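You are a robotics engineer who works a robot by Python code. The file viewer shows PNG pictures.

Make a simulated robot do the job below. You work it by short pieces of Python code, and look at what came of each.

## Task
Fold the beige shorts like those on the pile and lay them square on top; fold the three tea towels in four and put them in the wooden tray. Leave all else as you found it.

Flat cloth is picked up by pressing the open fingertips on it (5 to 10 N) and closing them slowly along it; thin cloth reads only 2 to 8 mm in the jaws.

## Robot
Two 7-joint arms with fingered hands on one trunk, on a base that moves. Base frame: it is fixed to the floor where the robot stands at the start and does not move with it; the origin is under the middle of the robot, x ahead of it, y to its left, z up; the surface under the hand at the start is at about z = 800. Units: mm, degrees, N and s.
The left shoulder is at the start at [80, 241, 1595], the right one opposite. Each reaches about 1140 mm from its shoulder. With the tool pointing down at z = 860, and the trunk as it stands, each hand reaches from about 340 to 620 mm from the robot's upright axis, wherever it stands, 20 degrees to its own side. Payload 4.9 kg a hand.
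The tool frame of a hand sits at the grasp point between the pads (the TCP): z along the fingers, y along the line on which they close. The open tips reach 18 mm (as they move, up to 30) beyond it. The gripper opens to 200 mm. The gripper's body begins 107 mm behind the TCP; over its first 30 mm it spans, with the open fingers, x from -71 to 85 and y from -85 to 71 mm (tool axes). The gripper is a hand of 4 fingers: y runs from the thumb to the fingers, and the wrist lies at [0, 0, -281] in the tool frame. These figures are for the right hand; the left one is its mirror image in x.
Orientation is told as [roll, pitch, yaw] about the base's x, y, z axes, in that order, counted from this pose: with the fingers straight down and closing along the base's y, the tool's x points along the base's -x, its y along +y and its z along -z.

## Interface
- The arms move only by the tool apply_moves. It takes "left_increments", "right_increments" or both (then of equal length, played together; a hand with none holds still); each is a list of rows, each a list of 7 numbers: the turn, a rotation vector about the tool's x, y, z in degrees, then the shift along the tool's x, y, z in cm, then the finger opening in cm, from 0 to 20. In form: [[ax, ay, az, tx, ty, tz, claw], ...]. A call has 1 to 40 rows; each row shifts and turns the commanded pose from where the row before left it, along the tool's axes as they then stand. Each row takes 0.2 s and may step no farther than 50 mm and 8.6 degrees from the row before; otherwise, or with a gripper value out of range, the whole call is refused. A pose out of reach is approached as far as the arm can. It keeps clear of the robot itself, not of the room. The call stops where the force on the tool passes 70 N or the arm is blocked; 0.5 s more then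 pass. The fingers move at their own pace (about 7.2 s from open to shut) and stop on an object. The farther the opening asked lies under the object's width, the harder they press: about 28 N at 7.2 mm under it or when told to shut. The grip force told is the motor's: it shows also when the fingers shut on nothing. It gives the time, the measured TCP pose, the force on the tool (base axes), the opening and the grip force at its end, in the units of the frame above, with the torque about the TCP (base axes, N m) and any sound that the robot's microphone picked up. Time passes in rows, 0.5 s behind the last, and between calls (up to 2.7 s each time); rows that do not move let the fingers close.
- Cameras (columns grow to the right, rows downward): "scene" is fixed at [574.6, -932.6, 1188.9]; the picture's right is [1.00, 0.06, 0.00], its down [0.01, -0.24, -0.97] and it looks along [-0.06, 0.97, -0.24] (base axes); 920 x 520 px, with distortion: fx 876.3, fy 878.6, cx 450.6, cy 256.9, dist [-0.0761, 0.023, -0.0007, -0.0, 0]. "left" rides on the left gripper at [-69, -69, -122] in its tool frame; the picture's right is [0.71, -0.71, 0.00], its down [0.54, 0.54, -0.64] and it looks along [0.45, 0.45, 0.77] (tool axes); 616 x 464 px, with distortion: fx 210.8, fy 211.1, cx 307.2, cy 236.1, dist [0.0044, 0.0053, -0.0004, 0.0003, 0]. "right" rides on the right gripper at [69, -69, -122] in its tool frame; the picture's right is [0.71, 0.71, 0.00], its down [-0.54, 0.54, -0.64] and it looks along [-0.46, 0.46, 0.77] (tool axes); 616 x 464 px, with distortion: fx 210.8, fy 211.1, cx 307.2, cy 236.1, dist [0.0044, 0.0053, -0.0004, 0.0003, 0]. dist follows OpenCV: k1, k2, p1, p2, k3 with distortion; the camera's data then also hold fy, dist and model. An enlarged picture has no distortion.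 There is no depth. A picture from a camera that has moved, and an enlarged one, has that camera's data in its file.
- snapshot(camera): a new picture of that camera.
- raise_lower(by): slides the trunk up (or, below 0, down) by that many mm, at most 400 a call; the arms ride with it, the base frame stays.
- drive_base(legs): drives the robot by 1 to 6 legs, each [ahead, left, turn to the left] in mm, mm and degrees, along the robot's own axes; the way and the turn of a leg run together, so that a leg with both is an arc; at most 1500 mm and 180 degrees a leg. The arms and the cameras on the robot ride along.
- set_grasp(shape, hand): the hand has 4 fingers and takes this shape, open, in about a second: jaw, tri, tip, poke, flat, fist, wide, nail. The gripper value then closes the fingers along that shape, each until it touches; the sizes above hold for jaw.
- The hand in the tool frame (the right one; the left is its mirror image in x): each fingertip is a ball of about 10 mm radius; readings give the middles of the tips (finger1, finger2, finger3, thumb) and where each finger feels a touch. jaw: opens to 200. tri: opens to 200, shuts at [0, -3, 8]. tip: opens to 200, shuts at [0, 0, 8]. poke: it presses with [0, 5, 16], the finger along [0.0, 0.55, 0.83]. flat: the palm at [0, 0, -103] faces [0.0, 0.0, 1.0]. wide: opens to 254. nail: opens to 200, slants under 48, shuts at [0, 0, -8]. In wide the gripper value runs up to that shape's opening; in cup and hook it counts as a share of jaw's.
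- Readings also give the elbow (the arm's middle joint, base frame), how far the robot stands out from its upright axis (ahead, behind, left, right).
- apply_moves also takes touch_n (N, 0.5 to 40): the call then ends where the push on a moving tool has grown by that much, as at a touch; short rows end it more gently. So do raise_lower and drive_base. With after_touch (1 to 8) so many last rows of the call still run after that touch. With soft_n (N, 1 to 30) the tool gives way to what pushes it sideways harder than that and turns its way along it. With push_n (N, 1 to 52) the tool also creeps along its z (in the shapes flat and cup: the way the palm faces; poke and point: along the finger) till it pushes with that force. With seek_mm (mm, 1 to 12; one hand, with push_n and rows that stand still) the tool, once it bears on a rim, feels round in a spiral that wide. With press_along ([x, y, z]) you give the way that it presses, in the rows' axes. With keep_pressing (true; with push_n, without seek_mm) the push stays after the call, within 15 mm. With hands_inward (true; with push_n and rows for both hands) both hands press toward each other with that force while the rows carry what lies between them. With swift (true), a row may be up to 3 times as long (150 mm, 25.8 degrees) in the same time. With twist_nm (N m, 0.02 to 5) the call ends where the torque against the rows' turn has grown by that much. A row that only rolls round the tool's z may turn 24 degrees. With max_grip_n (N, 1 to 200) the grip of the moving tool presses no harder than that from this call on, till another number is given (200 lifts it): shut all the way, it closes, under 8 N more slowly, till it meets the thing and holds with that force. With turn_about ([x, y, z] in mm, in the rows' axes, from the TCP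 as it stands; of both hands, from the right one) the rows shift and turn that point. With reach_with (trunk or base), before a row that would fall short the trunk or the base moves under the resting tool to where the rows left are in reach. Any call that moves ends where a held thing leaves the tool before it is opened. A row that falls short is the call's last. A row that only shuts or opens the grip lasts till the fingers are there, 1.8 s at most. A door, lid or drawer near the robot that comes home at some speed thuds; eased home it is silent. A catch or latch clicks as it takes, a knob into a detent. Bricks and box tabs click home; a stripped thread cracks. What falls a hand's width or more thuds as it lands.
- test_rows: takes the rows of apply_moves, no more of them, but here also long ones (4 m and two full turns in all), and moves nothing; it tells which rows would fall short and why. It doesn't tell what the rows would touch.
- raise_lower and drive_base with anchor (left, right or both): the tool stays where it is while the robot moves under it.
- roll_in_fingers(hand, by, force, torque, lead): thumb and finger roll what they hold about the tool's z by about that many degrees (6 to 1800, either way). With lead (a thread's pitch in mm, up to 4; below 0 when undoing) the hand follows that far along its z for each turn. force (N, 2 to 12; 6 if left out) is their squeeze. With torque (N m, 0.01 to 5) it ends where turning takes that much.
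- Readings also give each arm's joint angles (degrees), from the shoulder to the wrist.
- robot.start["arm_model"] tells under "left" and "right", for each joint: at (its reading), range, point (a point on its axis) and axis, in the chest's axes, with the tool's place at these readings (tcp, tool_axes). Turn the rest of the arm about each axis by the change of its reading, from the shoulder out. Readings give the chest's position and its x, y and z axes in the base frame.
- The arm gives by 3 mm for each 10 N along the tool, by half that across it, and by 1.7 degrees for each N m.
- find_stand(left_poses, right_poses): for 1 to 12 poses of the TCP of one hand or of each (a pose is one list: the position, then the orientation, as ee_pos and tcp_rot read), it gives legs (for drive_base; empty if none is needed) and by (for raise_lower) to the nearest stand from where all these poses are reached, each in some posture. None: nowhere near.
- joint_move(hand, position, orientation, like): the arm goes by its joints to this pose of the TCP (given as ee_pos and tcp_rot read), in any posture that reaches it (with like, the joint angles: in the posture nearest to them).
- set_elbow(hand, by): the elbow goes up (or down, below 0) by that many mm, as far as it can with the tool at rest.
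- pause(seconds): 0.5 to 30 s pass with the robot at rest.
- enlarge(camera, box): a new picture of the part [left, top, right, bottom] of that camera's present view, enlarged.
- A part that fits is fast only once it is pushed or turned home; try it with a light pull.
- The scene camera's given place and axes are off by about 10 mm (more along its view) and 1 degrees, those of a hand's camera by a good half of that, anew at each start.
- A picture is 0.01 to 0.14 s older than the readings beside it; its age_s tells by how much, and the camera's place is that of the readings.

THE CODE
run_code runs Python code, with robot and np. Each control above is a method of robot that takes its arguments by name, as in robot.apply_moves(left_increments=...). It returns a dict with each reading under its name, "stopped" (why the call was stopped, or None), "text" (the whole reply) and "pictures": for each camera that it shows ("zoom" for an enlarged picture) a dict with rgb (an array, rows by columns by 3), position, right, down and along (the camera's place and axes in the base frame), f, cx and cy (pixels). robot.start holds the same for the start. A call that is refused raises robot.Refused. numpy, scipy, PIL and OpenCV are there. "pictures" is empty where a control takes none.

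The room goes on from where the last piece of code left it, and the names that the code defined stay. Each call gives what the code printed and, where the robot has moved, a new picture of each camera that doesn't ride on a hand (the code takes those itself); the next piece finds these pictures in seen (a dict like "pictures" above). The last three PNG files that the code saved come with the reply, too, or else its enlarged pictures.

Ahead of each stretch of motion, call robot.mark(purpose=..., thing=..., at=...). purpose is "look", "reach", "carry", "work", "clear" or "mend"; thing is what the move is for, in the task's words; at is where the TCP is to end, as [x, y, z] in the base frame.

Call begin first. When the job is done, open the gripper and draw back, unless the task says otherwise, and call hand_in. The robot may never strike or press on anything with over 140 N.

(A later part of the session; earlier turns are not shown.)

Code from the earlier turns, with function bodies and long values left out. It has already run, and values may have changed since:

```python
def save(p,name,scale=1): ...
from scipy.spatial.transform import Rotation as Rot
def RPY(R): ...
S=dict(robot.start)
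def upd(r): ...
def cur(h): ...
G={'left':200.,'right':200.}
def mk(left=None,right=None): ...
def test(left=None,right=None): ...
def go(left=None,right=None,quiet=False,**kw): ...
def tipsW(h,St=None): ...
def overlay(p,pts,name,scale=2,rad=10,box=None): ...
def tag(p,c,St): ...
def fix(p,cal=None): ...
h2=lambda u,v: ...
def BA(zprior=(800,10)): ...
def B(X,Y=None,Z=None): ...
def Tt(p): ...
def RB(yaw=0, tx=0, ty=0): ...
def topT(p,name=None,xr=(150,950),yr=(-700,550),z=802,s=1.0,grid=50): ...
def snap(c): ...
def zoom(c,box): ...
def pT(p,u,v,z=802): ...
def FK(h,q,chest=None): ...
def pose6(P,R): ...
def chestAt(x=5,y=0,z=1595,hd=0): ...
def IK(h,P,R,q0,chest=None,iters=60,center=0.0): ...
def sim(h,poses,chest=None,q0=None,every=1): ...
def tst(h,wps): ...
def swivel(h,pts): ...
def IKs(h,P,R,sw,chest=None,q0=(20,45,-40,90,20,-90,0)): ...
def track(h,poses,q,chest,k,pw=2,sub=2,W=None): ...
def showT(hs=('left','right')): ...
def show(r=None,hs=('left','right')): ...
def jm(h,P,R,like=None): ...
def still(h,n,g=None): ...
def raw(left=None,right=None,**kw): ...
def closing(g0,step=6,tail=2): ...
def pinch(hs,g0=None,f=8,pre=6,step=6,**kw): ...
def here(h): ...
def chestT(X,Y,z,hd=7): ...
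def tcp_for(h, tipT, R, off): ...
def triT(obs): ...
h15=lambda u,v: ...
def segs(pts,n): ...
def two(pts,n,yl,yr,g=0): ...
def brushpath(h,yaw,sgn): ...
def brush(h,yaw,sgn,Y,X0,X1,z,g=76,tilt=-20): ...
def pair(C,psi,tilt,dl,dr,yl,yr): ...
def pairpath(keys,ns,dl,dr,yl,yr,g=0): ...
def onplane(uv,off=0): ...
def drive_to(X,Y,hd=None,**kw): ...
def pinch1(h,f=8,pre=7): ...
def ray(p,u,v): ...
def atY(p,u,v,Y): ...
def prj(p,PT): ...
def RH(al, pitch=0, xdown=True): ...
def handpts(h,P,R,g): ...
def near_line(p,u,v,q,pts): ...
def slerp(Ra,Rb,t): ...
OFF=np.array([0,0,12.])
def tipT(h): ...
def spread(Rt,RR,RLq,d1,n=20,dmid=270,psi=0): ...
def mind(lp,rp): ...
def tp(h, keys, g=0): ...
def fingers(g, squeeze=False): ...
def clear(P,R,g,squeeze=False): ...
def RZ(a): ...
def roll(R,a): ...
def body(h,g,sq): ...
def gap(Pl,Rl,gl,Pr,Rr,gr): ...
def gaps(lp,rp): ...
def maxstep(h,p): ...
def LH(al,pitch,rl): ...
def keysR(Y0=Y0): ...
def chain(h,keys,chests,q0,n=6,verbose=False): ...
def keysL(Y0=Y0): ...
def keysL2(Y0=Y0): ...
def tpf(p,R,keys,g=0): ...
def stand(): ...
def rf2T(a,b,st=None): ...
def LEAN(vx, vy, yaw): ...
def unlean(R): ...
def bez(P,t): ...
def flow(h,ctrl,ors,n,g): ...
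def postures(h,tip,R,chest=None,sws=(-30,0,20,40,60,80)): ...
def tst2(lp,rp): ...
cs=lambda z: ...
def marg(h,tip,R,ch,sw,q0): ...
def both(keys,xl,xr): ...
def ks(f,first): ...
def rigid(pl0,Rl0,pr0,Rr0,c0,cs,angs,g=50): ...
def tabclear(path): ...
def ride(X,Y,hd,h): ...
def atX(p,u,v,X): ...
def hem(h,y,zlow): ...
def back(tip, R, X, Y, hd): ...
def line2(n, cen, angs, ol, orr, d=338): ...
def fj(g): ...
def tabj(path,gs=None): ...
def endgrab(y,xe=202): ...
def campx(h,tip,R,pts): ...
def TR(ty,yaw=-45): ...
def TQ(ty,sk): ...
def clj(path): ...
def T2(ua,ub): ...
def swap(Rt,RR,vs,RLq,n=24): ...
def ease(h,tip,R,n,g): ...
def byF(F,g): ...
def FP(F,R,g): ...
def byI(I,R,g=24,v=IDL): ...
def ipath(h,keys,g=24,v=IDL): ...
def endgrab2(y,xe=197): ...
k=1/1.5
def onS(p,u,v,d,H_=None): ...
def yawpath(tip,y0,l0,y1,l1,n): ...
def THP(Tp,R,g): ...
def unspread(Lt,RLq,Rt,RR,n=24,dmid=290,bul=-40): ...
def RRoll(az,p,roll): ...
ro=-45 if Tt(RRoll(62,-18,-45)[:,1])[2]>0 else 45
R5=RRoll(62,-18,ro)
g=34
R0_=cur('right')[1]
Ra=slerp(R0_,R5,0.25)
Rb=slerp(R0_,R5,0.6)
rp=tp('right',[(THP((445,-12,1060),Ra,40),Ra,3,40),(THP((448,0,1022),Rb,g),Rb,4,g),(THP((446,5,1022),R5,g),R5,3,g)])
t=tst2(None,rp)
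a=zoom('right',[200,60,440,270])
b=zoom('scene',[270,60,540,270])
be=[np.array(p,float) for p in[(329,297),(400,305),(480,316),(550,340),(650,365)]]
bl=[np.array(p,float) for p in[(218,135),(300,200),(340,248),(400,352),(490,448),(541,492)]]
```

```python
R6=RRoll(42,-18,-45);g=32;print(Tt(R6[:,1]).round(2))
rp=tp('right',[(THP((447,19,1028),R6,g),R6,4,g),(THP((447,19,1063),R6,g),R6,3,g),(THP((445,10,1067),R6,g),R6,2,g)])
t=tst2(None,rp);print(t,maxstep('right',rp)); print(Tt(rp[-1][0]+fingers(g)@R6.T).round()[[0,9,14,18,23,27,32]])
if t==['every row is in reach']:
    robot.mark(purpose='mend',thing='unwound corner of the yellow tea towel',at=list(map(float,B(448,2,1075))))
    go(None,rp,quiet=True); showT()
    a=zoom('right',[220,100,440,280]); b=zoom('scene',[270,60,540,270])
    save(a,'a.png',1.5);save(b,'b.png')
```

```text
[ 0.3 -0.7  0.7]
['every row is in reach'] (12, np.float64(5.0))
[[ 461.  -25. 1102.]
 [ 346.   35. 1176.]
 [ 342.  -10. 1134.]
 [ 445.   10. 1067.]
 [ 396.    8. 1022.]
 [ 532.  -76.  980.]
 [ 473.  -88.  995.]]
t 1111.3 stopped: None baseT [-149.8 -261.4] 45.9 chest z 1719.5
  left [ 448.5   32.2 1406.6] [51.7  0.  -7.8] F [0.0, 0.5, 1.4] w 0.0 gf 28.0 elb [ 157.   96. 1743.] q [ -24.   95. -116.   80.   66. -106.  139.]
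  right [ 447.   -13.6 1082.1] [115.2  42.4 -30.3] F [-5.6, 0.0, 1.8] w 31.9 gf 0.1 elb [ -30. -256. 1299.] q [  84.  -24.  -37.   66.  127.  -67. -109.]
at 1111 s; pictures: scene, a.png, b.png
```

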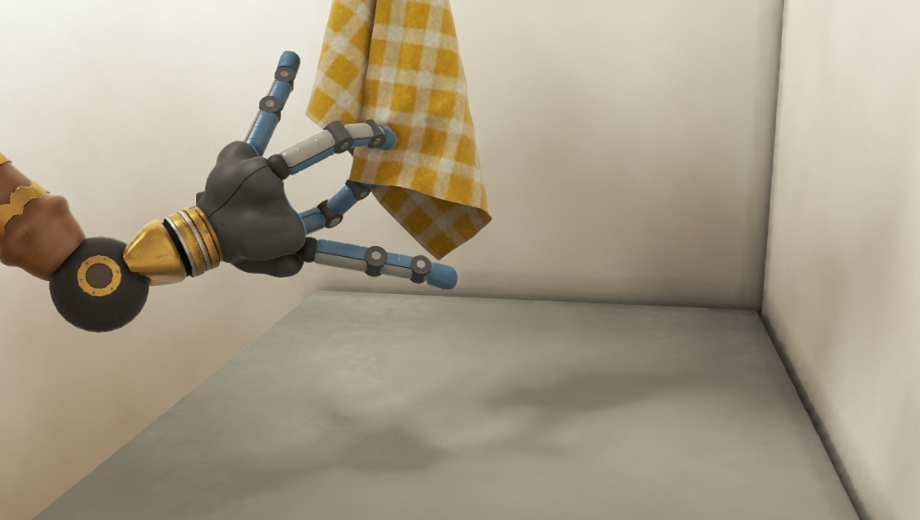

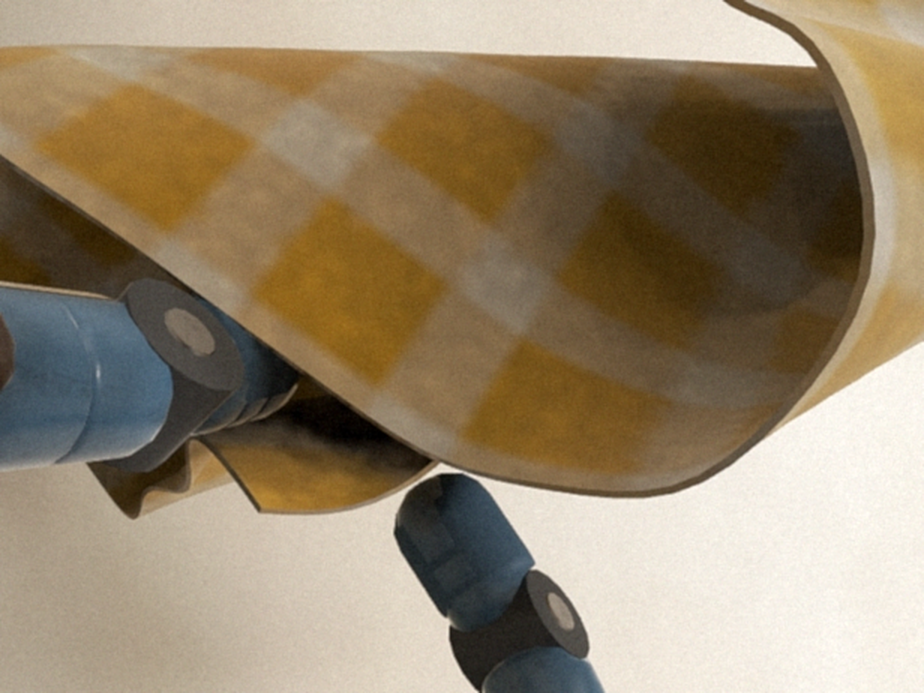

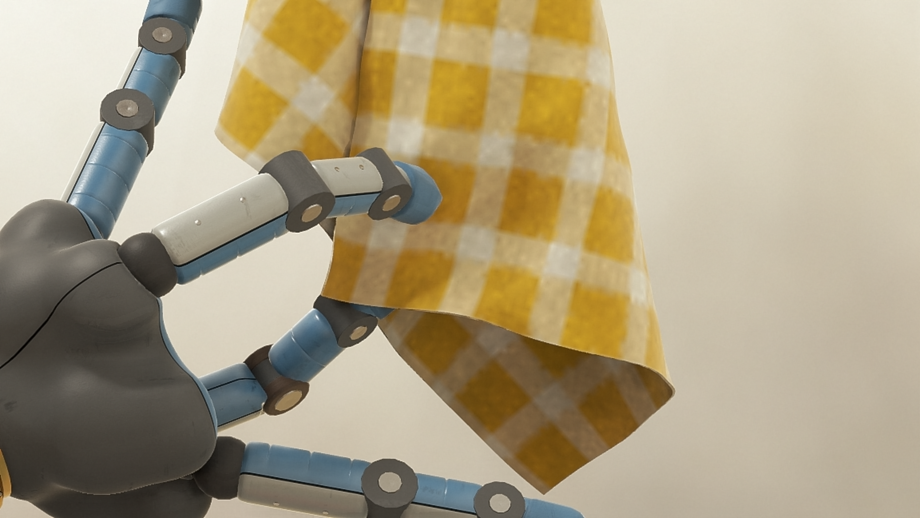

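```python
seq=[(27,29,(445,9,1069)),(21,23,(444,8,1070)),(15,17,(444,7,1071)),(9,11,(444,6,1072)),(3,6,(444,6,1072)),(0,4,(444,6,1072)),(0,4,(444,6,1072)),(0,4,(444,6,1072)),(0,4,(444,6,1072))]
rp=[(B(THP(p,R6,gg))-R6@OFF,R6,g_) for g_,gg,p in seq]
robot.mark(purpose='mend',thing='unwound corner of the yellow tea towel',at=list(map(float,B(THP((444,6,1072),R6,4)))))
go(None,rp,quiet=True); showT(); print(S['right_fingertips'],tipT('right'),np.linalg.norm(tipT('right')-tipT('left')))
a=zoom('right',[220,100,440,280]); b=zoom('scene',[270,60,540,270])
save(a,'a.png',1.5);save(b,'b.png')
```

```text
t 1113.6 stopped: None baseT [-149.8 -261.4] 45.9 chest z 1719.5
  left [ 448.4   32.3 1406.6] [51.7  0.  -7.8] F [0.0, 0.6, 1.4] w 0.0 gf 28.5 elb [ 157.   96. 1743.] q [ -24.   95. -116.   80.   66. -106.  139.]
  right [ 442.1   -7.5 1077.4] [114.6  42.1 -30.7] F [-4.9, -0.3, 2.9] w 0.0 gf 28.2 elb [ -29. -253. 1299.] q [  85.  -25.  -38.   66.  127.  -67. -110.]
[[137.0, 0.1, -5.7], [0.7, 6.6, 11.1], [-134.7, 0.4, -3.6], [0.2, -9.7, 10.6]] [ 450.6    0.2 1081.1] 320.7434197750705
at 1114 s; pictures: scene, a.png, b.png
```

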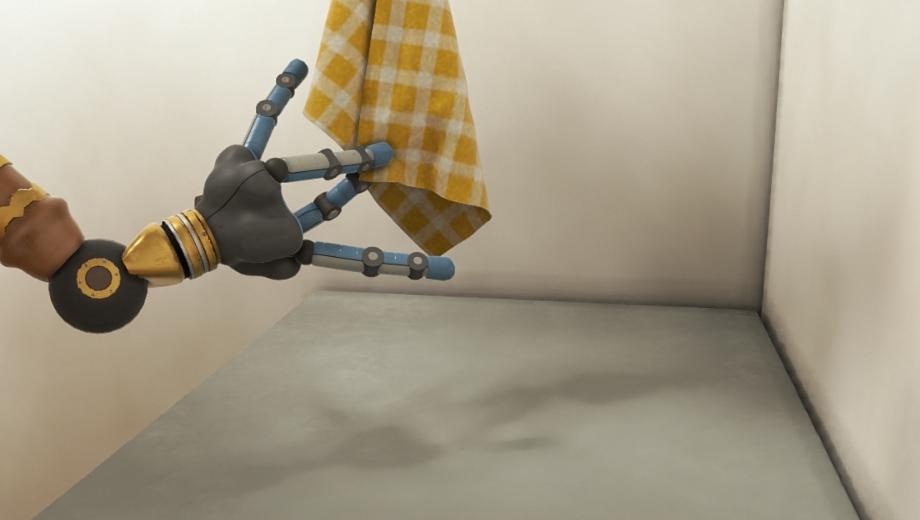

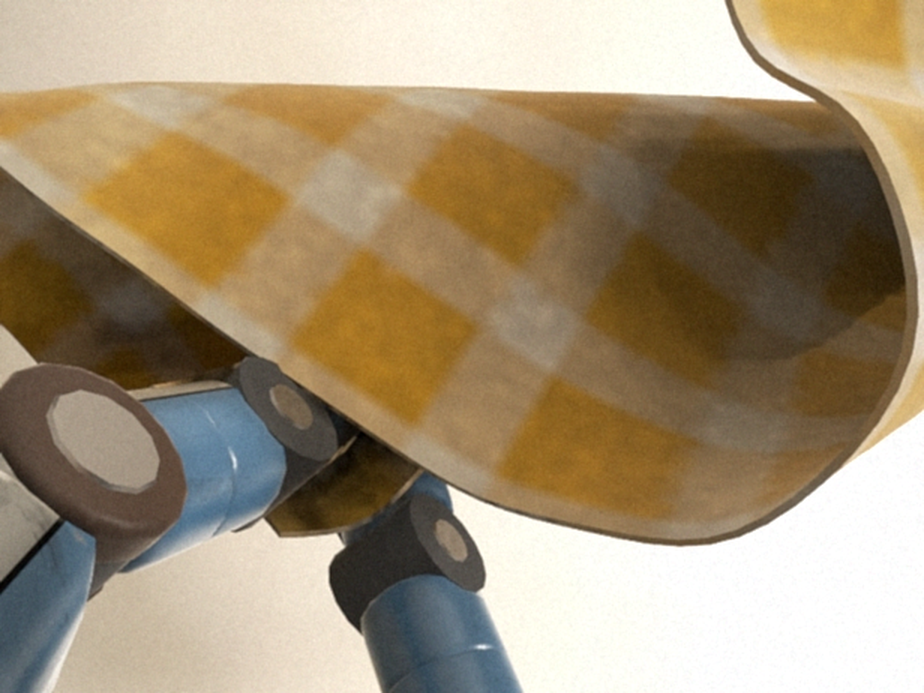

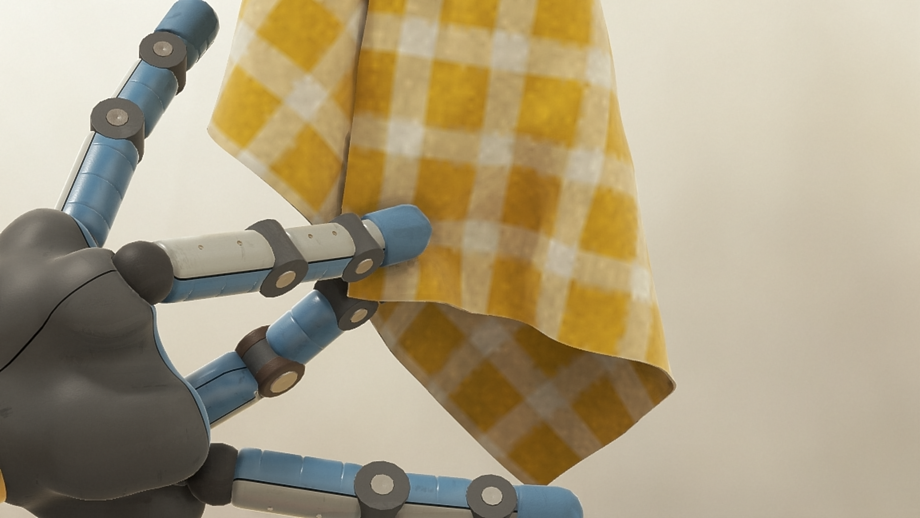

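```python
R7=RH(88,-2,False)
rp=tp('right',[((468,-45,1088),slerp(R6,R7,0.4),5,0),((495,-70,1098),R7,7,0)])
lp=tp('left',[((435,40,1385),cur('left')[1],5,0),((410,38,1370),RZ(-6)@RB(0,2,46),7,0)])
t=tst2(lp,rp);print(t,maxstep('right',rp),[round(np.linalg.norm(a_[0]+a_[1]@OFF-b_[0]-b_[1]@OFF)) for a_,b_ in zip(lp,rp)])
if t==['every row is in reach']:
    robot.mark(purpose='work',thing='yellow tea towel, spread by its long edge',at=list(map(float,B(518,20,1125))))
    go(lp,rp,quiet=True); showT()
    save(snap('right'),'r.png',1.5)
    lp,rp=spread((518,20,1125),RB(0,0,15),RB(0,8,12),326,n=20,dmid=305,psi=90)
    print(tst2(lp,rp),maxstep('left',lp),maxstep('right',rp),gaps(lp,rp)); print([Tt(x[1][:,2]).round(2) for x in rp[::5]],[Tt(x[1][:,0]).round(2) for x in rp[::5]])
```

```text
['every row is in reach'] (11, np.float64(6.1)) [318, 315, 313, 312, 311, 309, 308, 307, 306, 305, 305, 305]
t 1117.7 stopped: None baseT [-149.8 -261.4] 45.9 chest z 1720.2
  left [ 409.2   29.2 1378.1] [46.1 -1.6 -6.8] F [0.1, -1.1, -0.8] w 0.0 gf 28.1 elb [ 145.  134. 1735.] q [ -19.   94. -114.   89.   67. -104.  146.]
  right [ 494.1  -82.5 1097.4] [178.3  88.1  86.3] F [-6.2, -0.9, 1.7] w 0.0 gf 28.0 elb [ 107. -369. 1272.] q [ 58.  -1. -13.  71.  92. -88. -21.]
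['every row is in reach'] (18, np.float64(1.7)) (6, np.float64(5.7)) [149, 144, 134, 125, 116, 108, 101, 94, 88, 82, 77, 72, 67, 63, 59, 56, 53, 51, 49, 48]
[array([-0.,  1., -0.]), array([-0.2,  0.9, -0.3]), array([-0.3,  0.7, -0.6]), array([-0.2,  0.5, -0.9])] [array([-0.1,  0. ,  1. ]), array([-0.4,  0.2,  0.9]), array([-0.7,  0.3,  0.6]), array([-0.9,  0.2,  0.3])]
at 1118 s; pictures: scene, r.png
```

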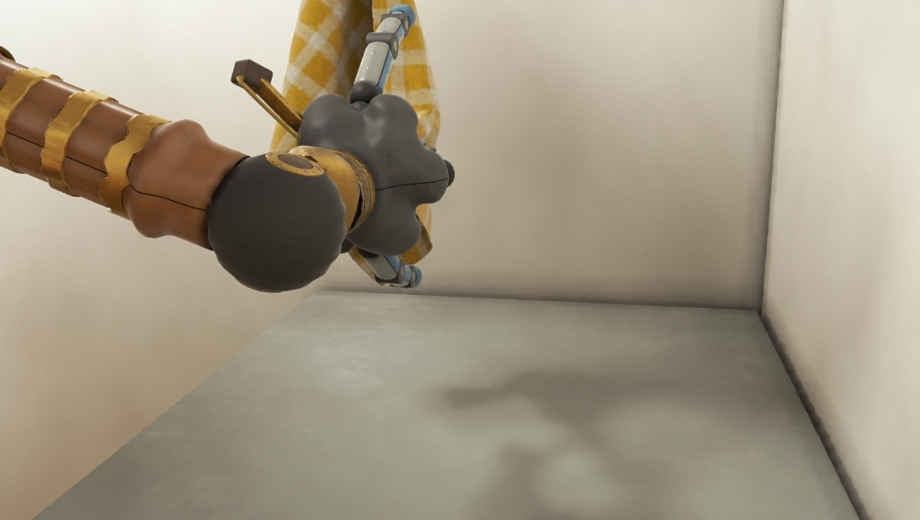

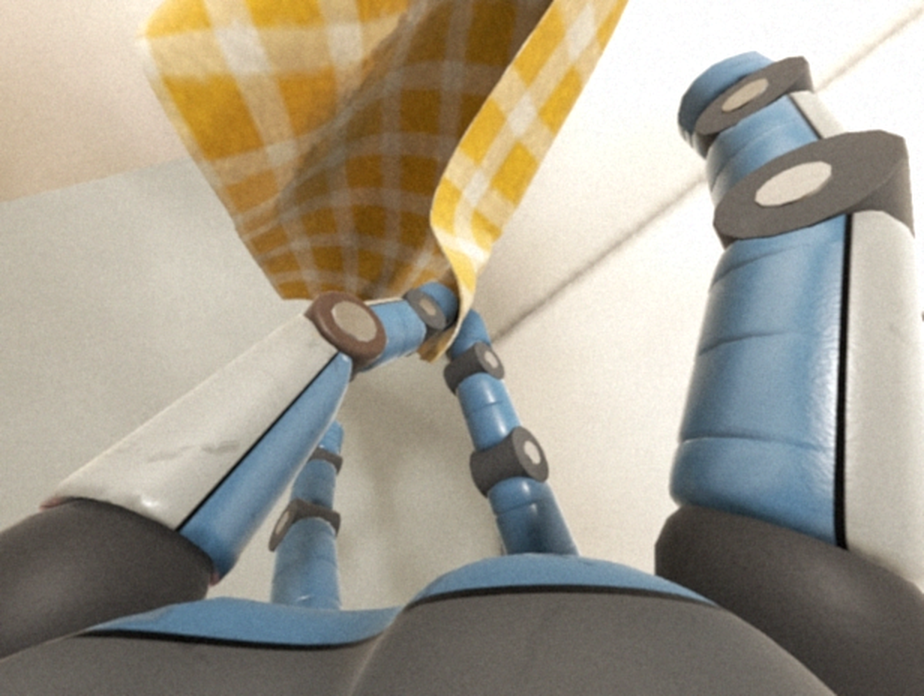

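```python
go(lp,rp,quiet=True); upd(robot.pause(seconds=1.0)); showT()
b=zoom('scene',[100,60,540,390]); save(b,'b.png'); save(snap('right'),'r.png',1.5); print(tipT('left'),tipT('right'))
```

```text
t 1126.6 stopped: None baseT [-149.8 -261.4] 45.9 chest z 1719.8
  left [ 190.5   18.2 1136.8] [12.2 -8.2 -0.7] F [0.1, -0.3, 0.3] w 0.0 gf 28.3 elb [ -77.  297. 1491.] q [  19.   62. -117.  117.   39.  -89.  153.]
  right [ 518.5   17.6 1136.1] [15.1  0.1 -0.2] F [-0.3, -1.1, 0.5] w 0.0 gf 28.0 elb [ 226. -335. 1298.] q [  42.   16.  -38.   99.   21. -100.  -42.]
[ 192.2   20.7 1125.2] [ 518.5   20.7 1124.5]
at 1127 s; pictures: scene, b.png, r.png
```

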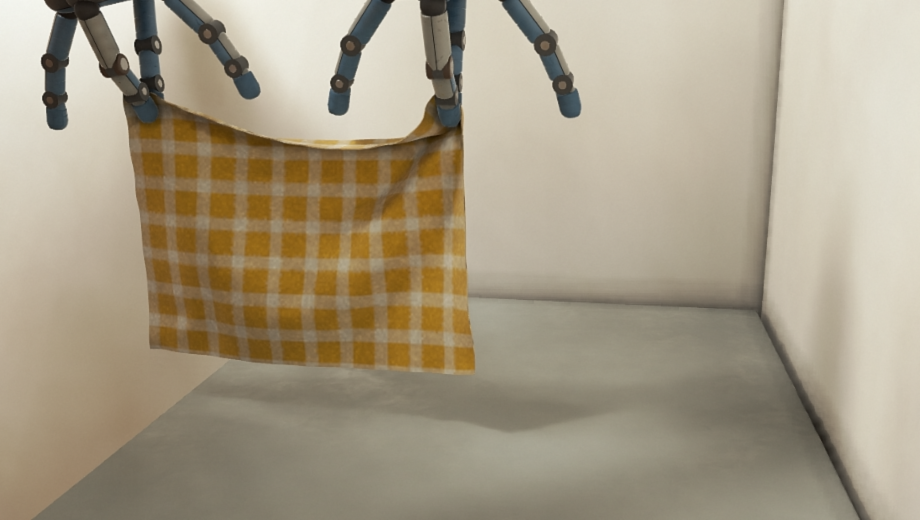

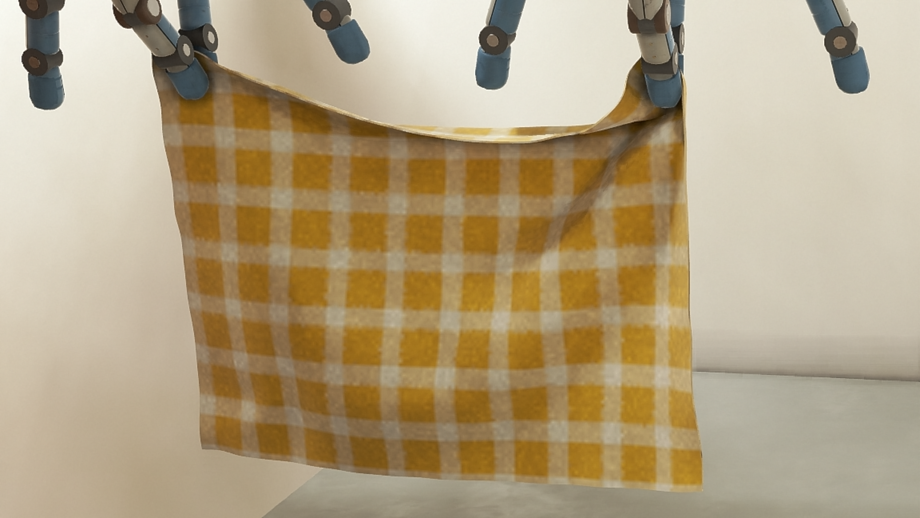

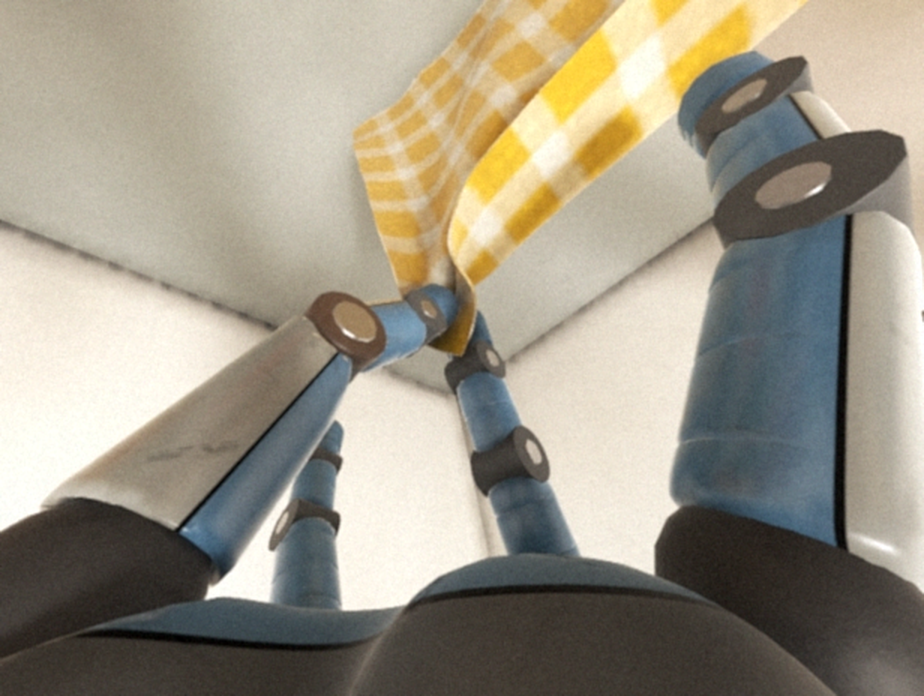

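```python
lp=ease('left',(184,21,1110),RB(0,14,14),6,0); rp=ease('right',(524,21,1110),RB(0,-14,16),6,0)
t=tst2(lp,rp);print(t,gaps(lp,rp)[-1])
if t==['every row is in reach']:
    robot.mark(purpose='work',thing='yellow tea towel, spread by its long edge',at=list(map(float,B(524,21,1110))))
    go(lp,rp,quiet=True); showT()
    b=zoom('scene',[100,70,540,400]); save(b,'b.png'); save(snap('right'),'r.png',1.5); save(snap('left'),'l.png',1.5); print(tipT('left'),tipT('right'))
```

```text
['every row is in reach'] 71
t 1128.6 stopped: None baseT [-149.8 -261.4] 45.9 chest z 1720.2
  left [ 180.5   17.4 1121.4] [ 14.2 -13.7  -1.9] F [0.2, -1.3, -0.1] w 0.0 gf 28.1 elb [-124.  286. 1445.] q [  25.   55. -120.  120.   26.  -91.  150.]
  right [ 527.3   17.9 1122.1] [16.  13.6  1.9] F [-2.8, -1.6, 1.0] w 0.0 gf 27.7 elb [ 277. -327. 1321.] q [  40.   23.  -34.   86.   34. -103.  -43.]
[ 183.4   20.3 1110.1] [ 524.5   21.1 1110.9]
at 1129 s; pictures: scene, b.png, r.png, l.png
```

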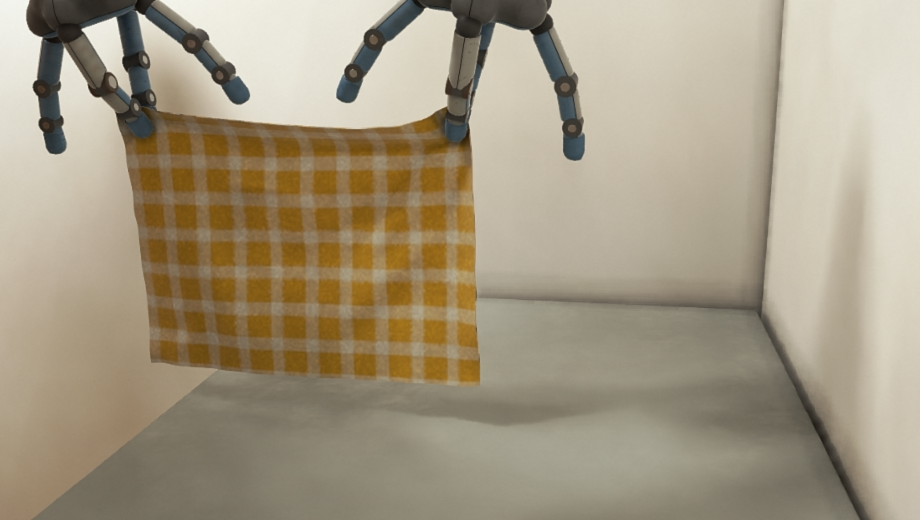

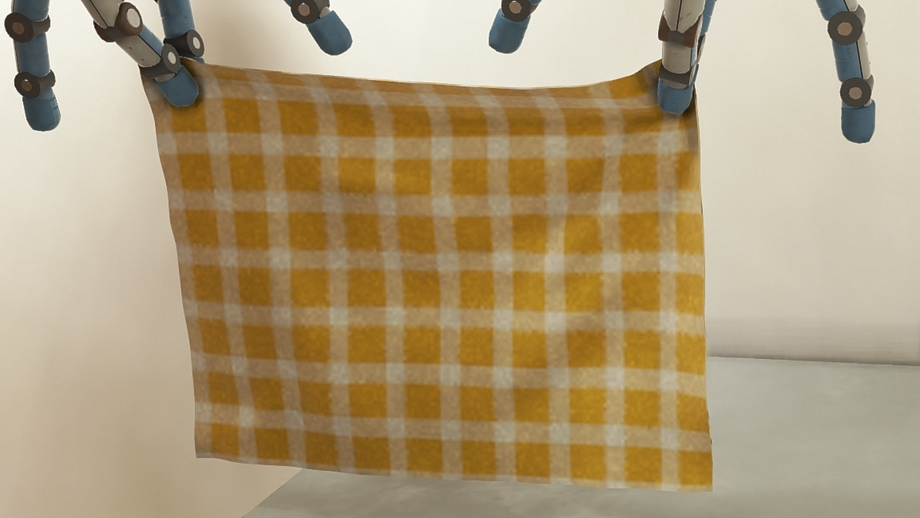

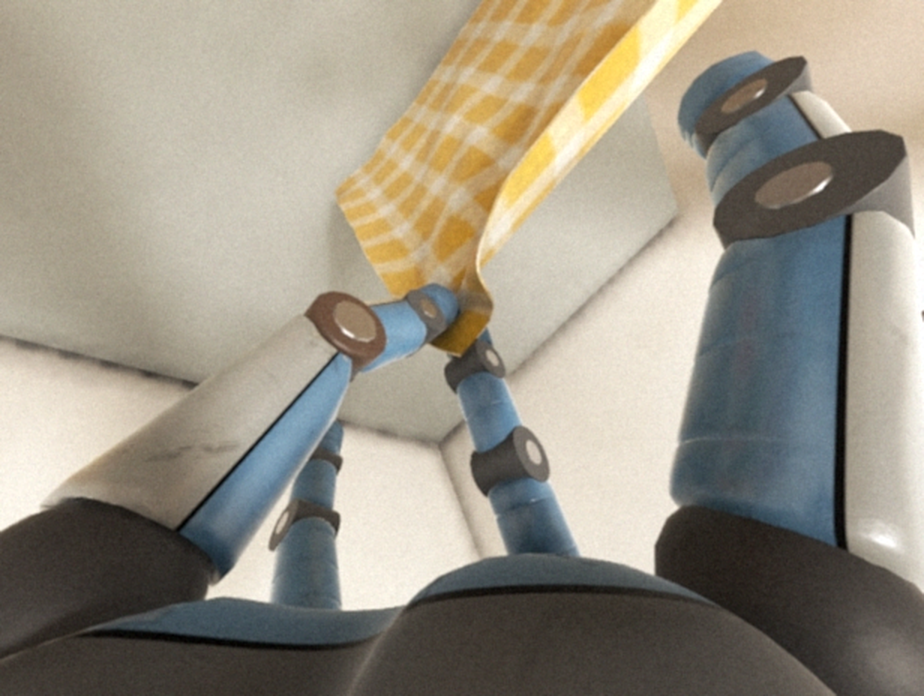

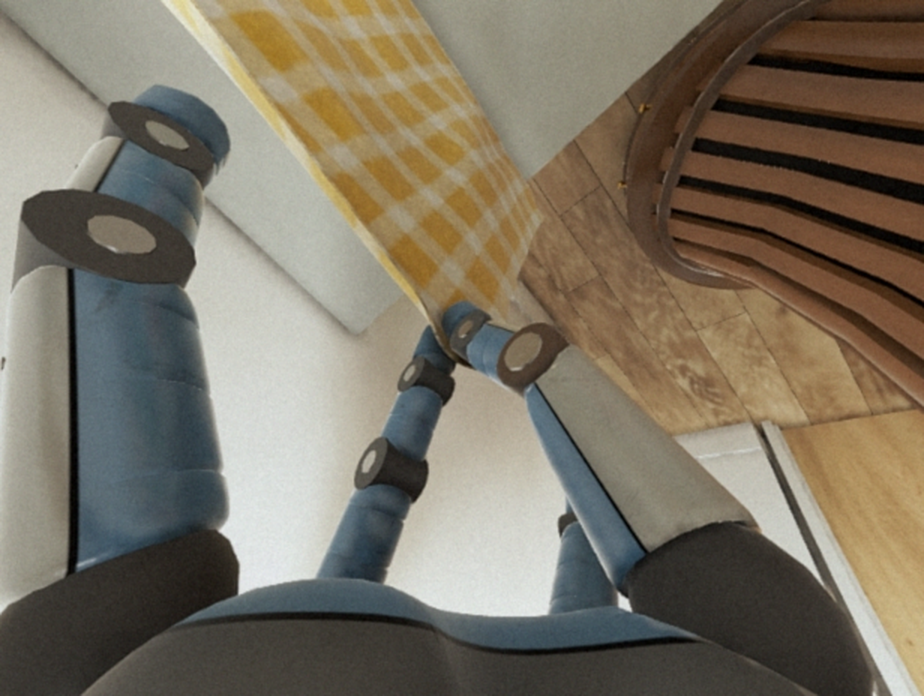

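```python
r=snap('right');l=snap('left')
print(triT([(r,335*k,192*k),(b,712,491)]),triT([(l,543*k,215*k),(b,197,457)]))
print(atY(b,712,491,20),atY(b,197,457,20),atY(b,450,478,20))
c=zoom('scene',[100,85,220,170]); d=zoom('scene',[400,85,520,170]); save(c,'c.png'); save(d,'d.png')
print(prj(c,tipT('left')),prj(d,tipT('right')))
```

```text
(array([551.,  -2., 849.]), array([0.5, 0.5])) (array([164.,  26., 838.]), array([1.9, 1.9]))
[547.  20. 839.] [165.  20. 841.] [360.  20. 837.]
[365.6 242.3] [446.2 247. ]
at 1130 s; pictures: c.png, d.png
```

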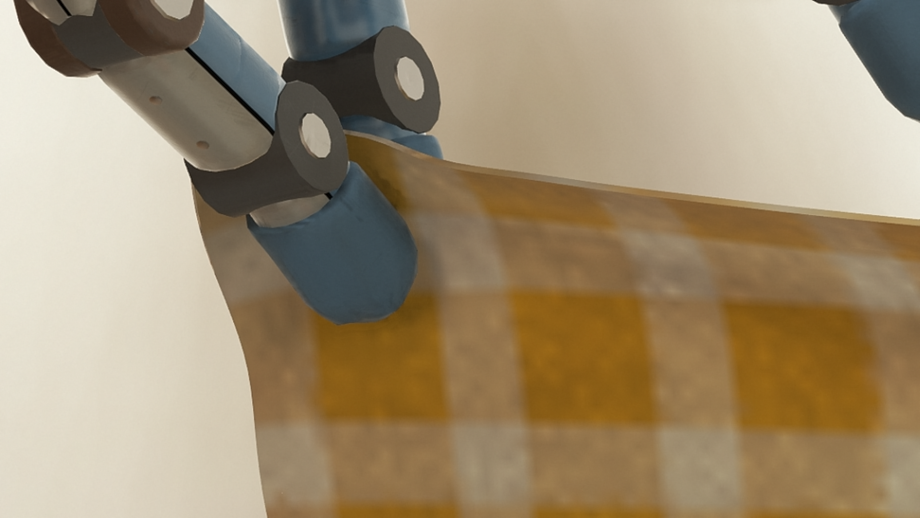

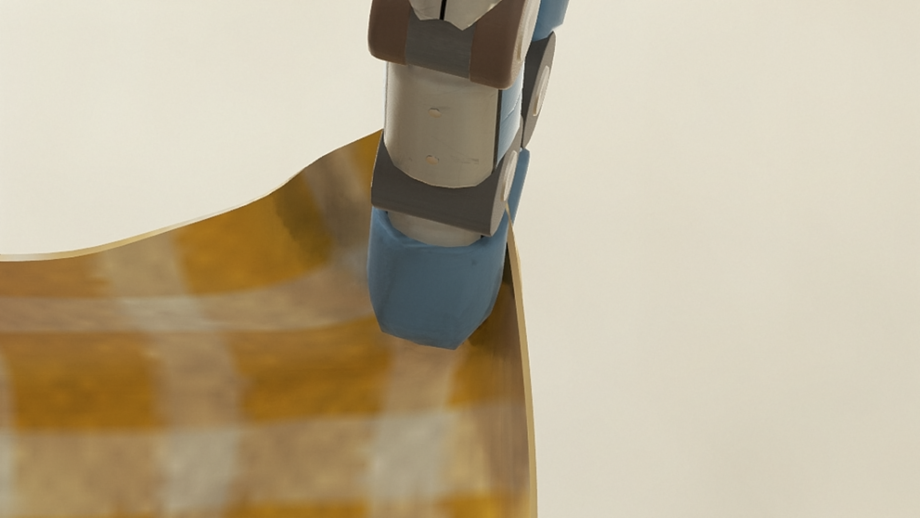

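```python
XL,XR=182,525
KK=[(22,1071,4,16),(58,1042,4,18),(200,932,12,20)]
lp=tp('left',[((XL,y,z),RB(0,12,l),n,0) for y,z,n,l in KK]); rp=tp('right',[((XR,y,z),RB(0,-11,l),n,0) for y,z,n,l in KK])
t=tst2(lp,rp);print(t,min(gaps(lp,rp)),maxstep('left',lp)); sim('left',lp,every=50)
if t==['every row is in reach']:
    robot.mark(purpose='work',thing='yellow tea towel, first fold',at=list(map(float,B(XR,200,932))))
    go(lp,rp,quiet=True); showT()
    b=zoom('scene',[100,220,560,450]); save(b,'b.png'); save(snap('right'),'r.png',1.5); save(snap('left'),'l.png',1.5)
```

```text
['every row is in reach'] 70 (15, np.float64(0.7))
left [ 180.   18. 1112.] err 0 0 q [  25.   54. -120.  118.   26.  -90.  149.] elbT [-121.  283. 1442.]
left [180. 196. 943.] err 0 0 q [  30.   54. -130.   90.   21.  -65.  142.] elbT [-157.  294. 1438.]
t 1134.7 stopped: None baseT [-149.8 -261.4] 45.9 chest z 1719.7
  left [179.8 197.1 942.2] [ 20.4 -11.9  -1.9] F [1.3, -1.9, 0.6] w 0.0 gf 28.0 elb [-175.  287. 1424.] q [  33.   52. -128.   91.   19.  -67.  139.]
  right [527.9 199.8 941.6] [20.3 10.6  2.1] F [-2.4, -1.6, 1.5] w 0.0 gf 28.0 elb [ 332. -158. 1419.] q [ 10.  43. -30.  23.  48. -58. -54.]
at 1135 s; pictures: scene, b.png, r.png, l.png
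```

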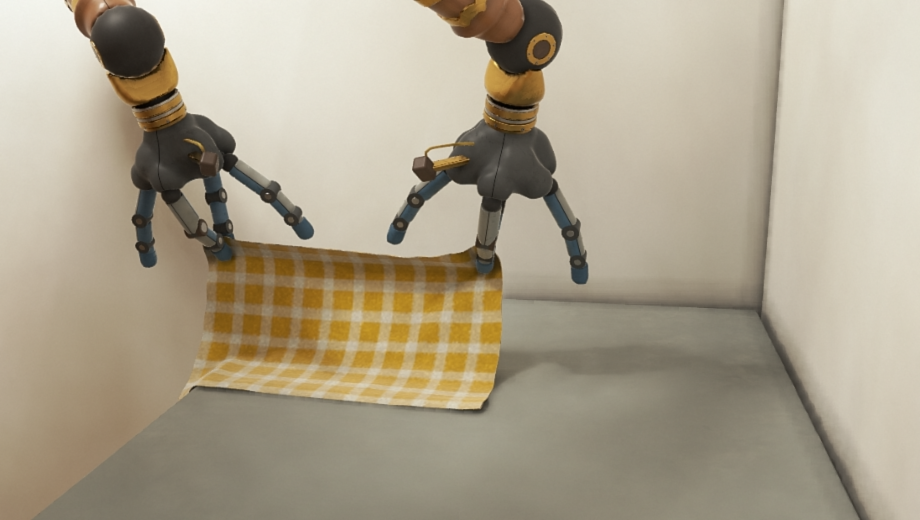

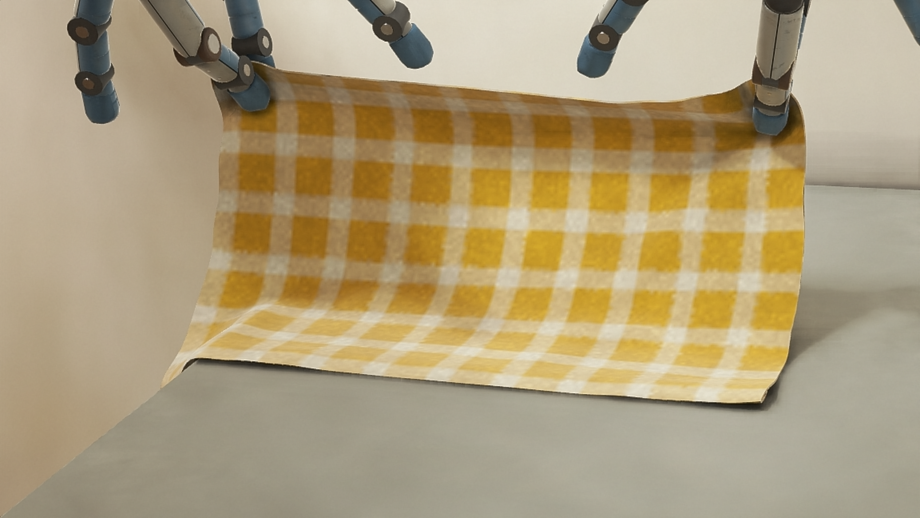

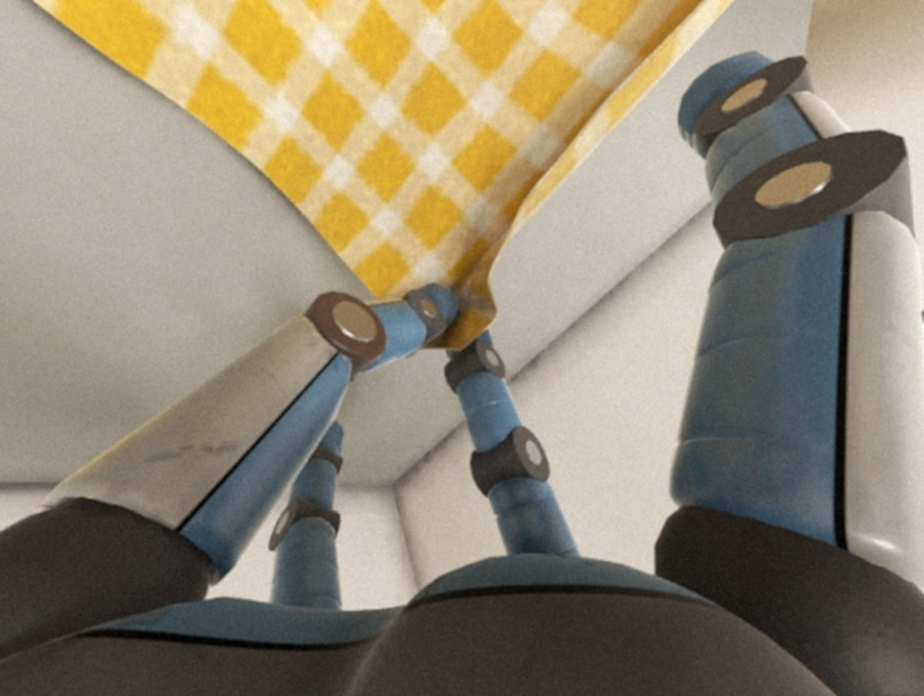

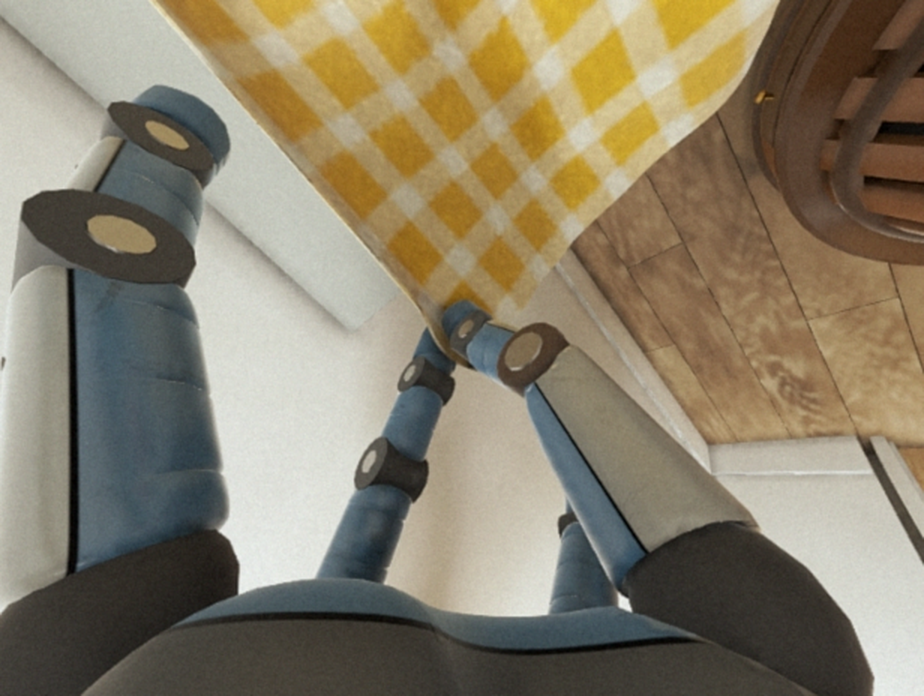

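```python
showT()
for u,v in[(200,360),(300,367),(450,382),(600,395),(762,404)]: print(pT(b,u,v,803).round())
r=snap('right');l=snap('left')
print(pT(r,35*k,0,803).round(),pT(r,185*k,108*k,803).round())
```

```text
t 1134.7 stopped: None baseT [-149.8 -261.4] 45.9 chest z 1719.7
  left [179.8 197.1 942.2] [ 20.4 -11.9  -1.9] F [1.3, -1.9, 0.6] w 0.0 gf 28.0 elb [-175.  287. 1424.] q [  33.   52. -128.   91.   19.  -67.  139.]
  right [527.9 199.8 941.6] [20.3 10.6  2.1] F [-2.4, -1.6, 1.5] w 0.0 gf 28.0 elb [ 332. -158. 1419.] q [ 10.  43. -30.  23.  48. -58. -54.]
[208.  46. 803.]
[271.  46. 803.]
[365.  39. 803.]
[454.  35. 803.]
[545.  38. 803.]
[547.  45. 803.] [548.  89. 803.]
at 1135 s; pictures: none, as the robot has not moved
```

```python
KR=[(175,912,3,24,-10),(145,902,3,30,-9),(116,878,3,35,-8),(98,852,3,38,-6),(91,833,2,38,-5),(70,830,3,40,-5)]
KL=[(176,910,3,24,12),(146,900,3,30,12),(118,876,3,35,11),(100,850,3,38,10),(93,831,2,38,10),(73,828,3,40,10)]
rp=tp('right',[((526,y,z),RB(0,tx,l),n,0) for y,z,n,l,tx in KR]); lp=tp('left',[((182,y,z),RB(0,tx,l),n,0) for y,z,n,l,tx in KL])
t=tst2(lp,rp);print(t,min(gaps(lp,rp)),tabclear(rp),tabclear(lp))
if t==['every row is in reach']:
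    robot.mark(purpose='work',thing='yellow tea towel, first fold',at=list(map(float,B(526,70,830))))
    go(lp,rp,quiet=True); showT()
    b=zoom('scene',[140,300,560,440]); save(b,'b.png'); r=snap('right');l=snap('left'); save(r,'r.png',1.5); save(l,'l.png',1.5)
```

```text
['every row is in reach'] 67 9 17
t 1139.7 stopped: None baseT [-149.8 -261.4] 45.9 chest z 1719.1
  left [179.4  64.3 836.9] [40.4 -9.  -3.7] F [0.4, -0.9, 0.1] w 0.0 gf 28.2 elb [-106.   89. 1321.] q [   2.   29. -112.   60.   -1.  -80.  150.]
  right [525.1  59.2 840.8] [40.1  4.8  1.7] F [-2.9, -0.5, 0.4] w 0.0 gf 28.2 elb [ 275. -289. 1325.] q [ 27.  24. -22.  33.  62. -48. -90.]
at 1140 s; pictures: scene, b.png, r.png, l.png
```

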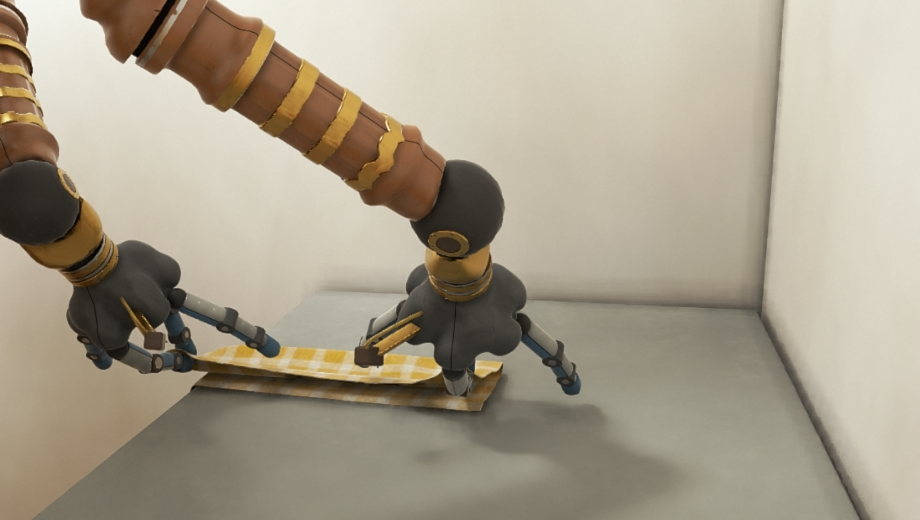

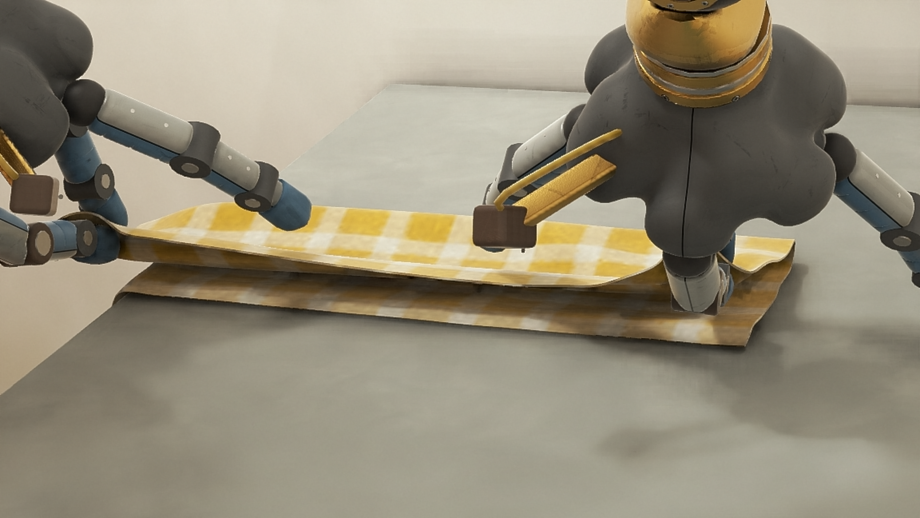

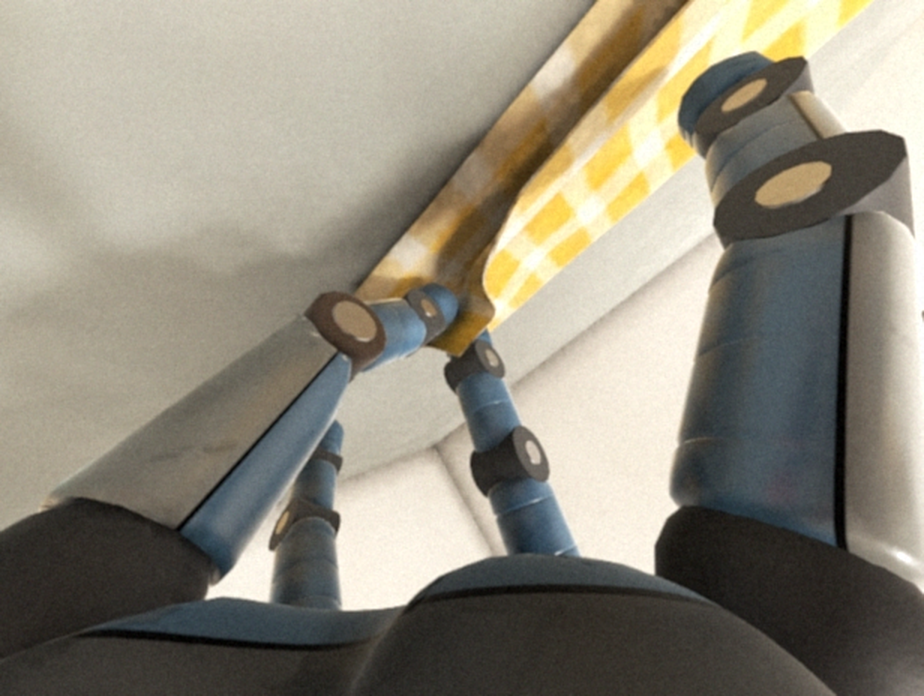

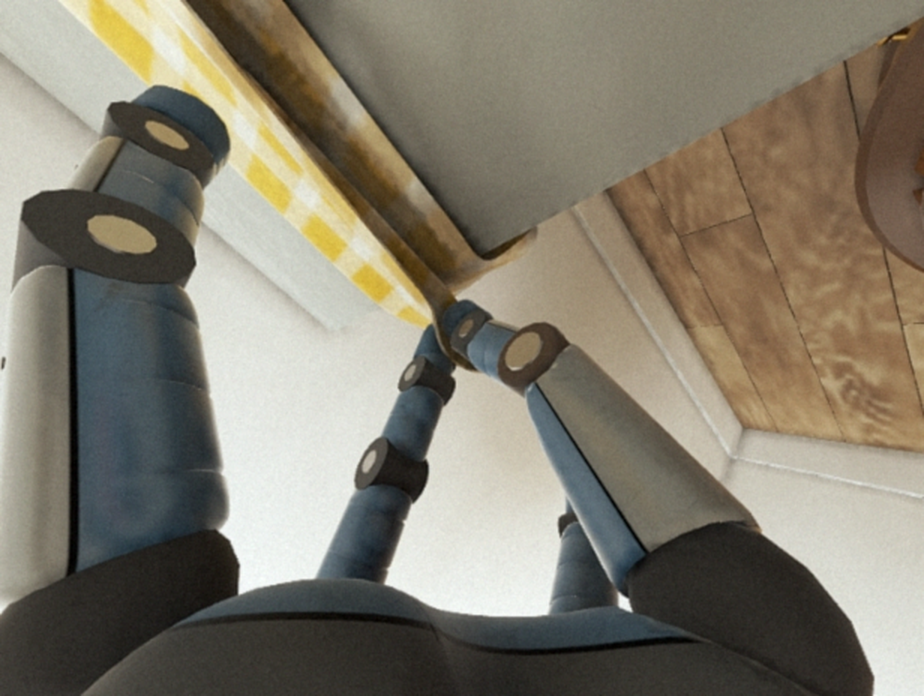

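```python
for u,v in[(130,294),(300,308),(450,322),(600,336),(745,347)]: print('bot',pT(b,u,v,803).round())
te=[np.array(p,float) for p in[(130,232),(250,254),(350,272),(450,285),(580,287),(630,277),(660,260)]]
for u,v in[(688,3),(600,108),(525,195)]: print('topR',near_line(r,u*k,v*k,b,te))
for u,v in[(182,3),(270,110),(350,200),(420,280)]: print('topL',near_line(l,u*k,v*k,b,te))
print('fold',[pT(b,u,v,826).round() for u,v in[(230,204),(450,216),(795,240)]])
print([pT(r,u*k,v*k,803).round() for u,v in[(595,3),(480,145),(360,288)]],[pT(l,u*k,v*k,803).round() for u,v in[(283,3),(400,160),(470,245)]])
```

```text
bot [208.  47. 803.]
bot [306.  44. 803.]
bot [390.  39. 803.]
bot [470.  34. 803.]
bot [545.  33. 803.]
topR (np.float64(0.12386572720396441), array([398.,  52., 818.]))
topR (np.float64(0.016369638888691012), array([429.,  54., 819.]))
topR (np.float64(0.06332132221172602), array([464.,  48., 825.]))
topL (np.float64(0.005565065363954159), array([371., 122., 789.]))
topL (np.float64(0.006968669134471285), array([336., 153., 777.]))
topL (np.float64(0.019125664948935372), array([245.,  21., 846.]))
topL (np.float64(1.5409846969073882), array([214.,  38., 840.]))
fold [array([229., 132., 826.]), array([361., 133., 826.]), array([557., 127., 826.])]
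[array([416.,  39., 803.]), array([465.,  38., 803.]), array([540.,  36., 803.])] [array([305.,  45., 803.]), array([250.,  49., 803.]), array([207.,  49., 803.])]
at 1140 s; pictures: none, as the robot has not moved
```

```python
RRf=RB(0,-5,40);RLf=RB(0,10,40)
rp=tp('right',[((526,60,830),RRf,2,0)]); lp=tp('left',[((182,68,827),RLf,2,0)])
robot.mark(purpose='work',thing='yellow tea towel, first fold',at=list(map(float,B(526,60,830))))
go(lp,rp,quiet=True)
robot.mark(purpose='clear',thing='yellow tea towel',at=list(map(float,B(560,2,850))))
raw(left=still('left',6,24),right=still('right',6,16)); G['left']=24;G['right']=16
rp=tp('right',[((550,26,834),RRf,4,16),((562,2,850),RRf,3,16)])
lp=tp('left',[((165,45,822),RB(0,14,38),4,24),((135,28,830),RB(3,18,34),3,24)])
t=tst2(lp,rp);print(t,tabclear(rp),tabclear(lp))
if t==['every row is in reach']:
    go(lp,rp,quiet=True); showT()
    b=zoom('scene',[140,300,560,440]); save(b,'b.png'); r=snap('right');l=snap('left'); save(r,'r.png',1.5); save(l,'l.png',1.5)
```

```text
t 1143.4 stopped: None baseT [-149.8 -261.4] 45.9 chest z 1719.2
  left [179.3  60.9 836.5] [40.4 -9.  -3.1] F [0.1, -1.2, 1.1] w 23.7 gf 0.0 elb [-101.   86. 1322.] q [   1.   30. -112.   60.    0.  -80.  150.]
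  right [526.8  52.7 838.8] [40.2  4.7  1.7] F [-2.1, -1.0, 0.9] w 16.1 gf 0.0 elb [ 275. -291. 1325.] q [ 28.  24. -22.  32.  62. -49. -91.]
['every row is in reach'] 4 16
t 1145.4 stopped: None baseT [-149.8 -261.4] 45.9 chest z 1718.8
  left [132.1  21.3 839. ] [ 34.3 -19.   -3.1] F [-1.3, -0.1, 0.4] w 23.7 gf 0.1 elb [-180.  113. 1306.] q [  23.   26. -130.   74.  -13.  -78.  157.]
  right [562.9  -6.4 858.4] [40.2  4.8  1.7] F [-2.7, -0.8, 1.5] w 16.1 gf 0.0 elb [ 278. -327. 1320.] q [ 38.  23. -25.  38.  59. -56. -92.]
at 1145 s; pictures: scene, b.png, r.png, l.png
```

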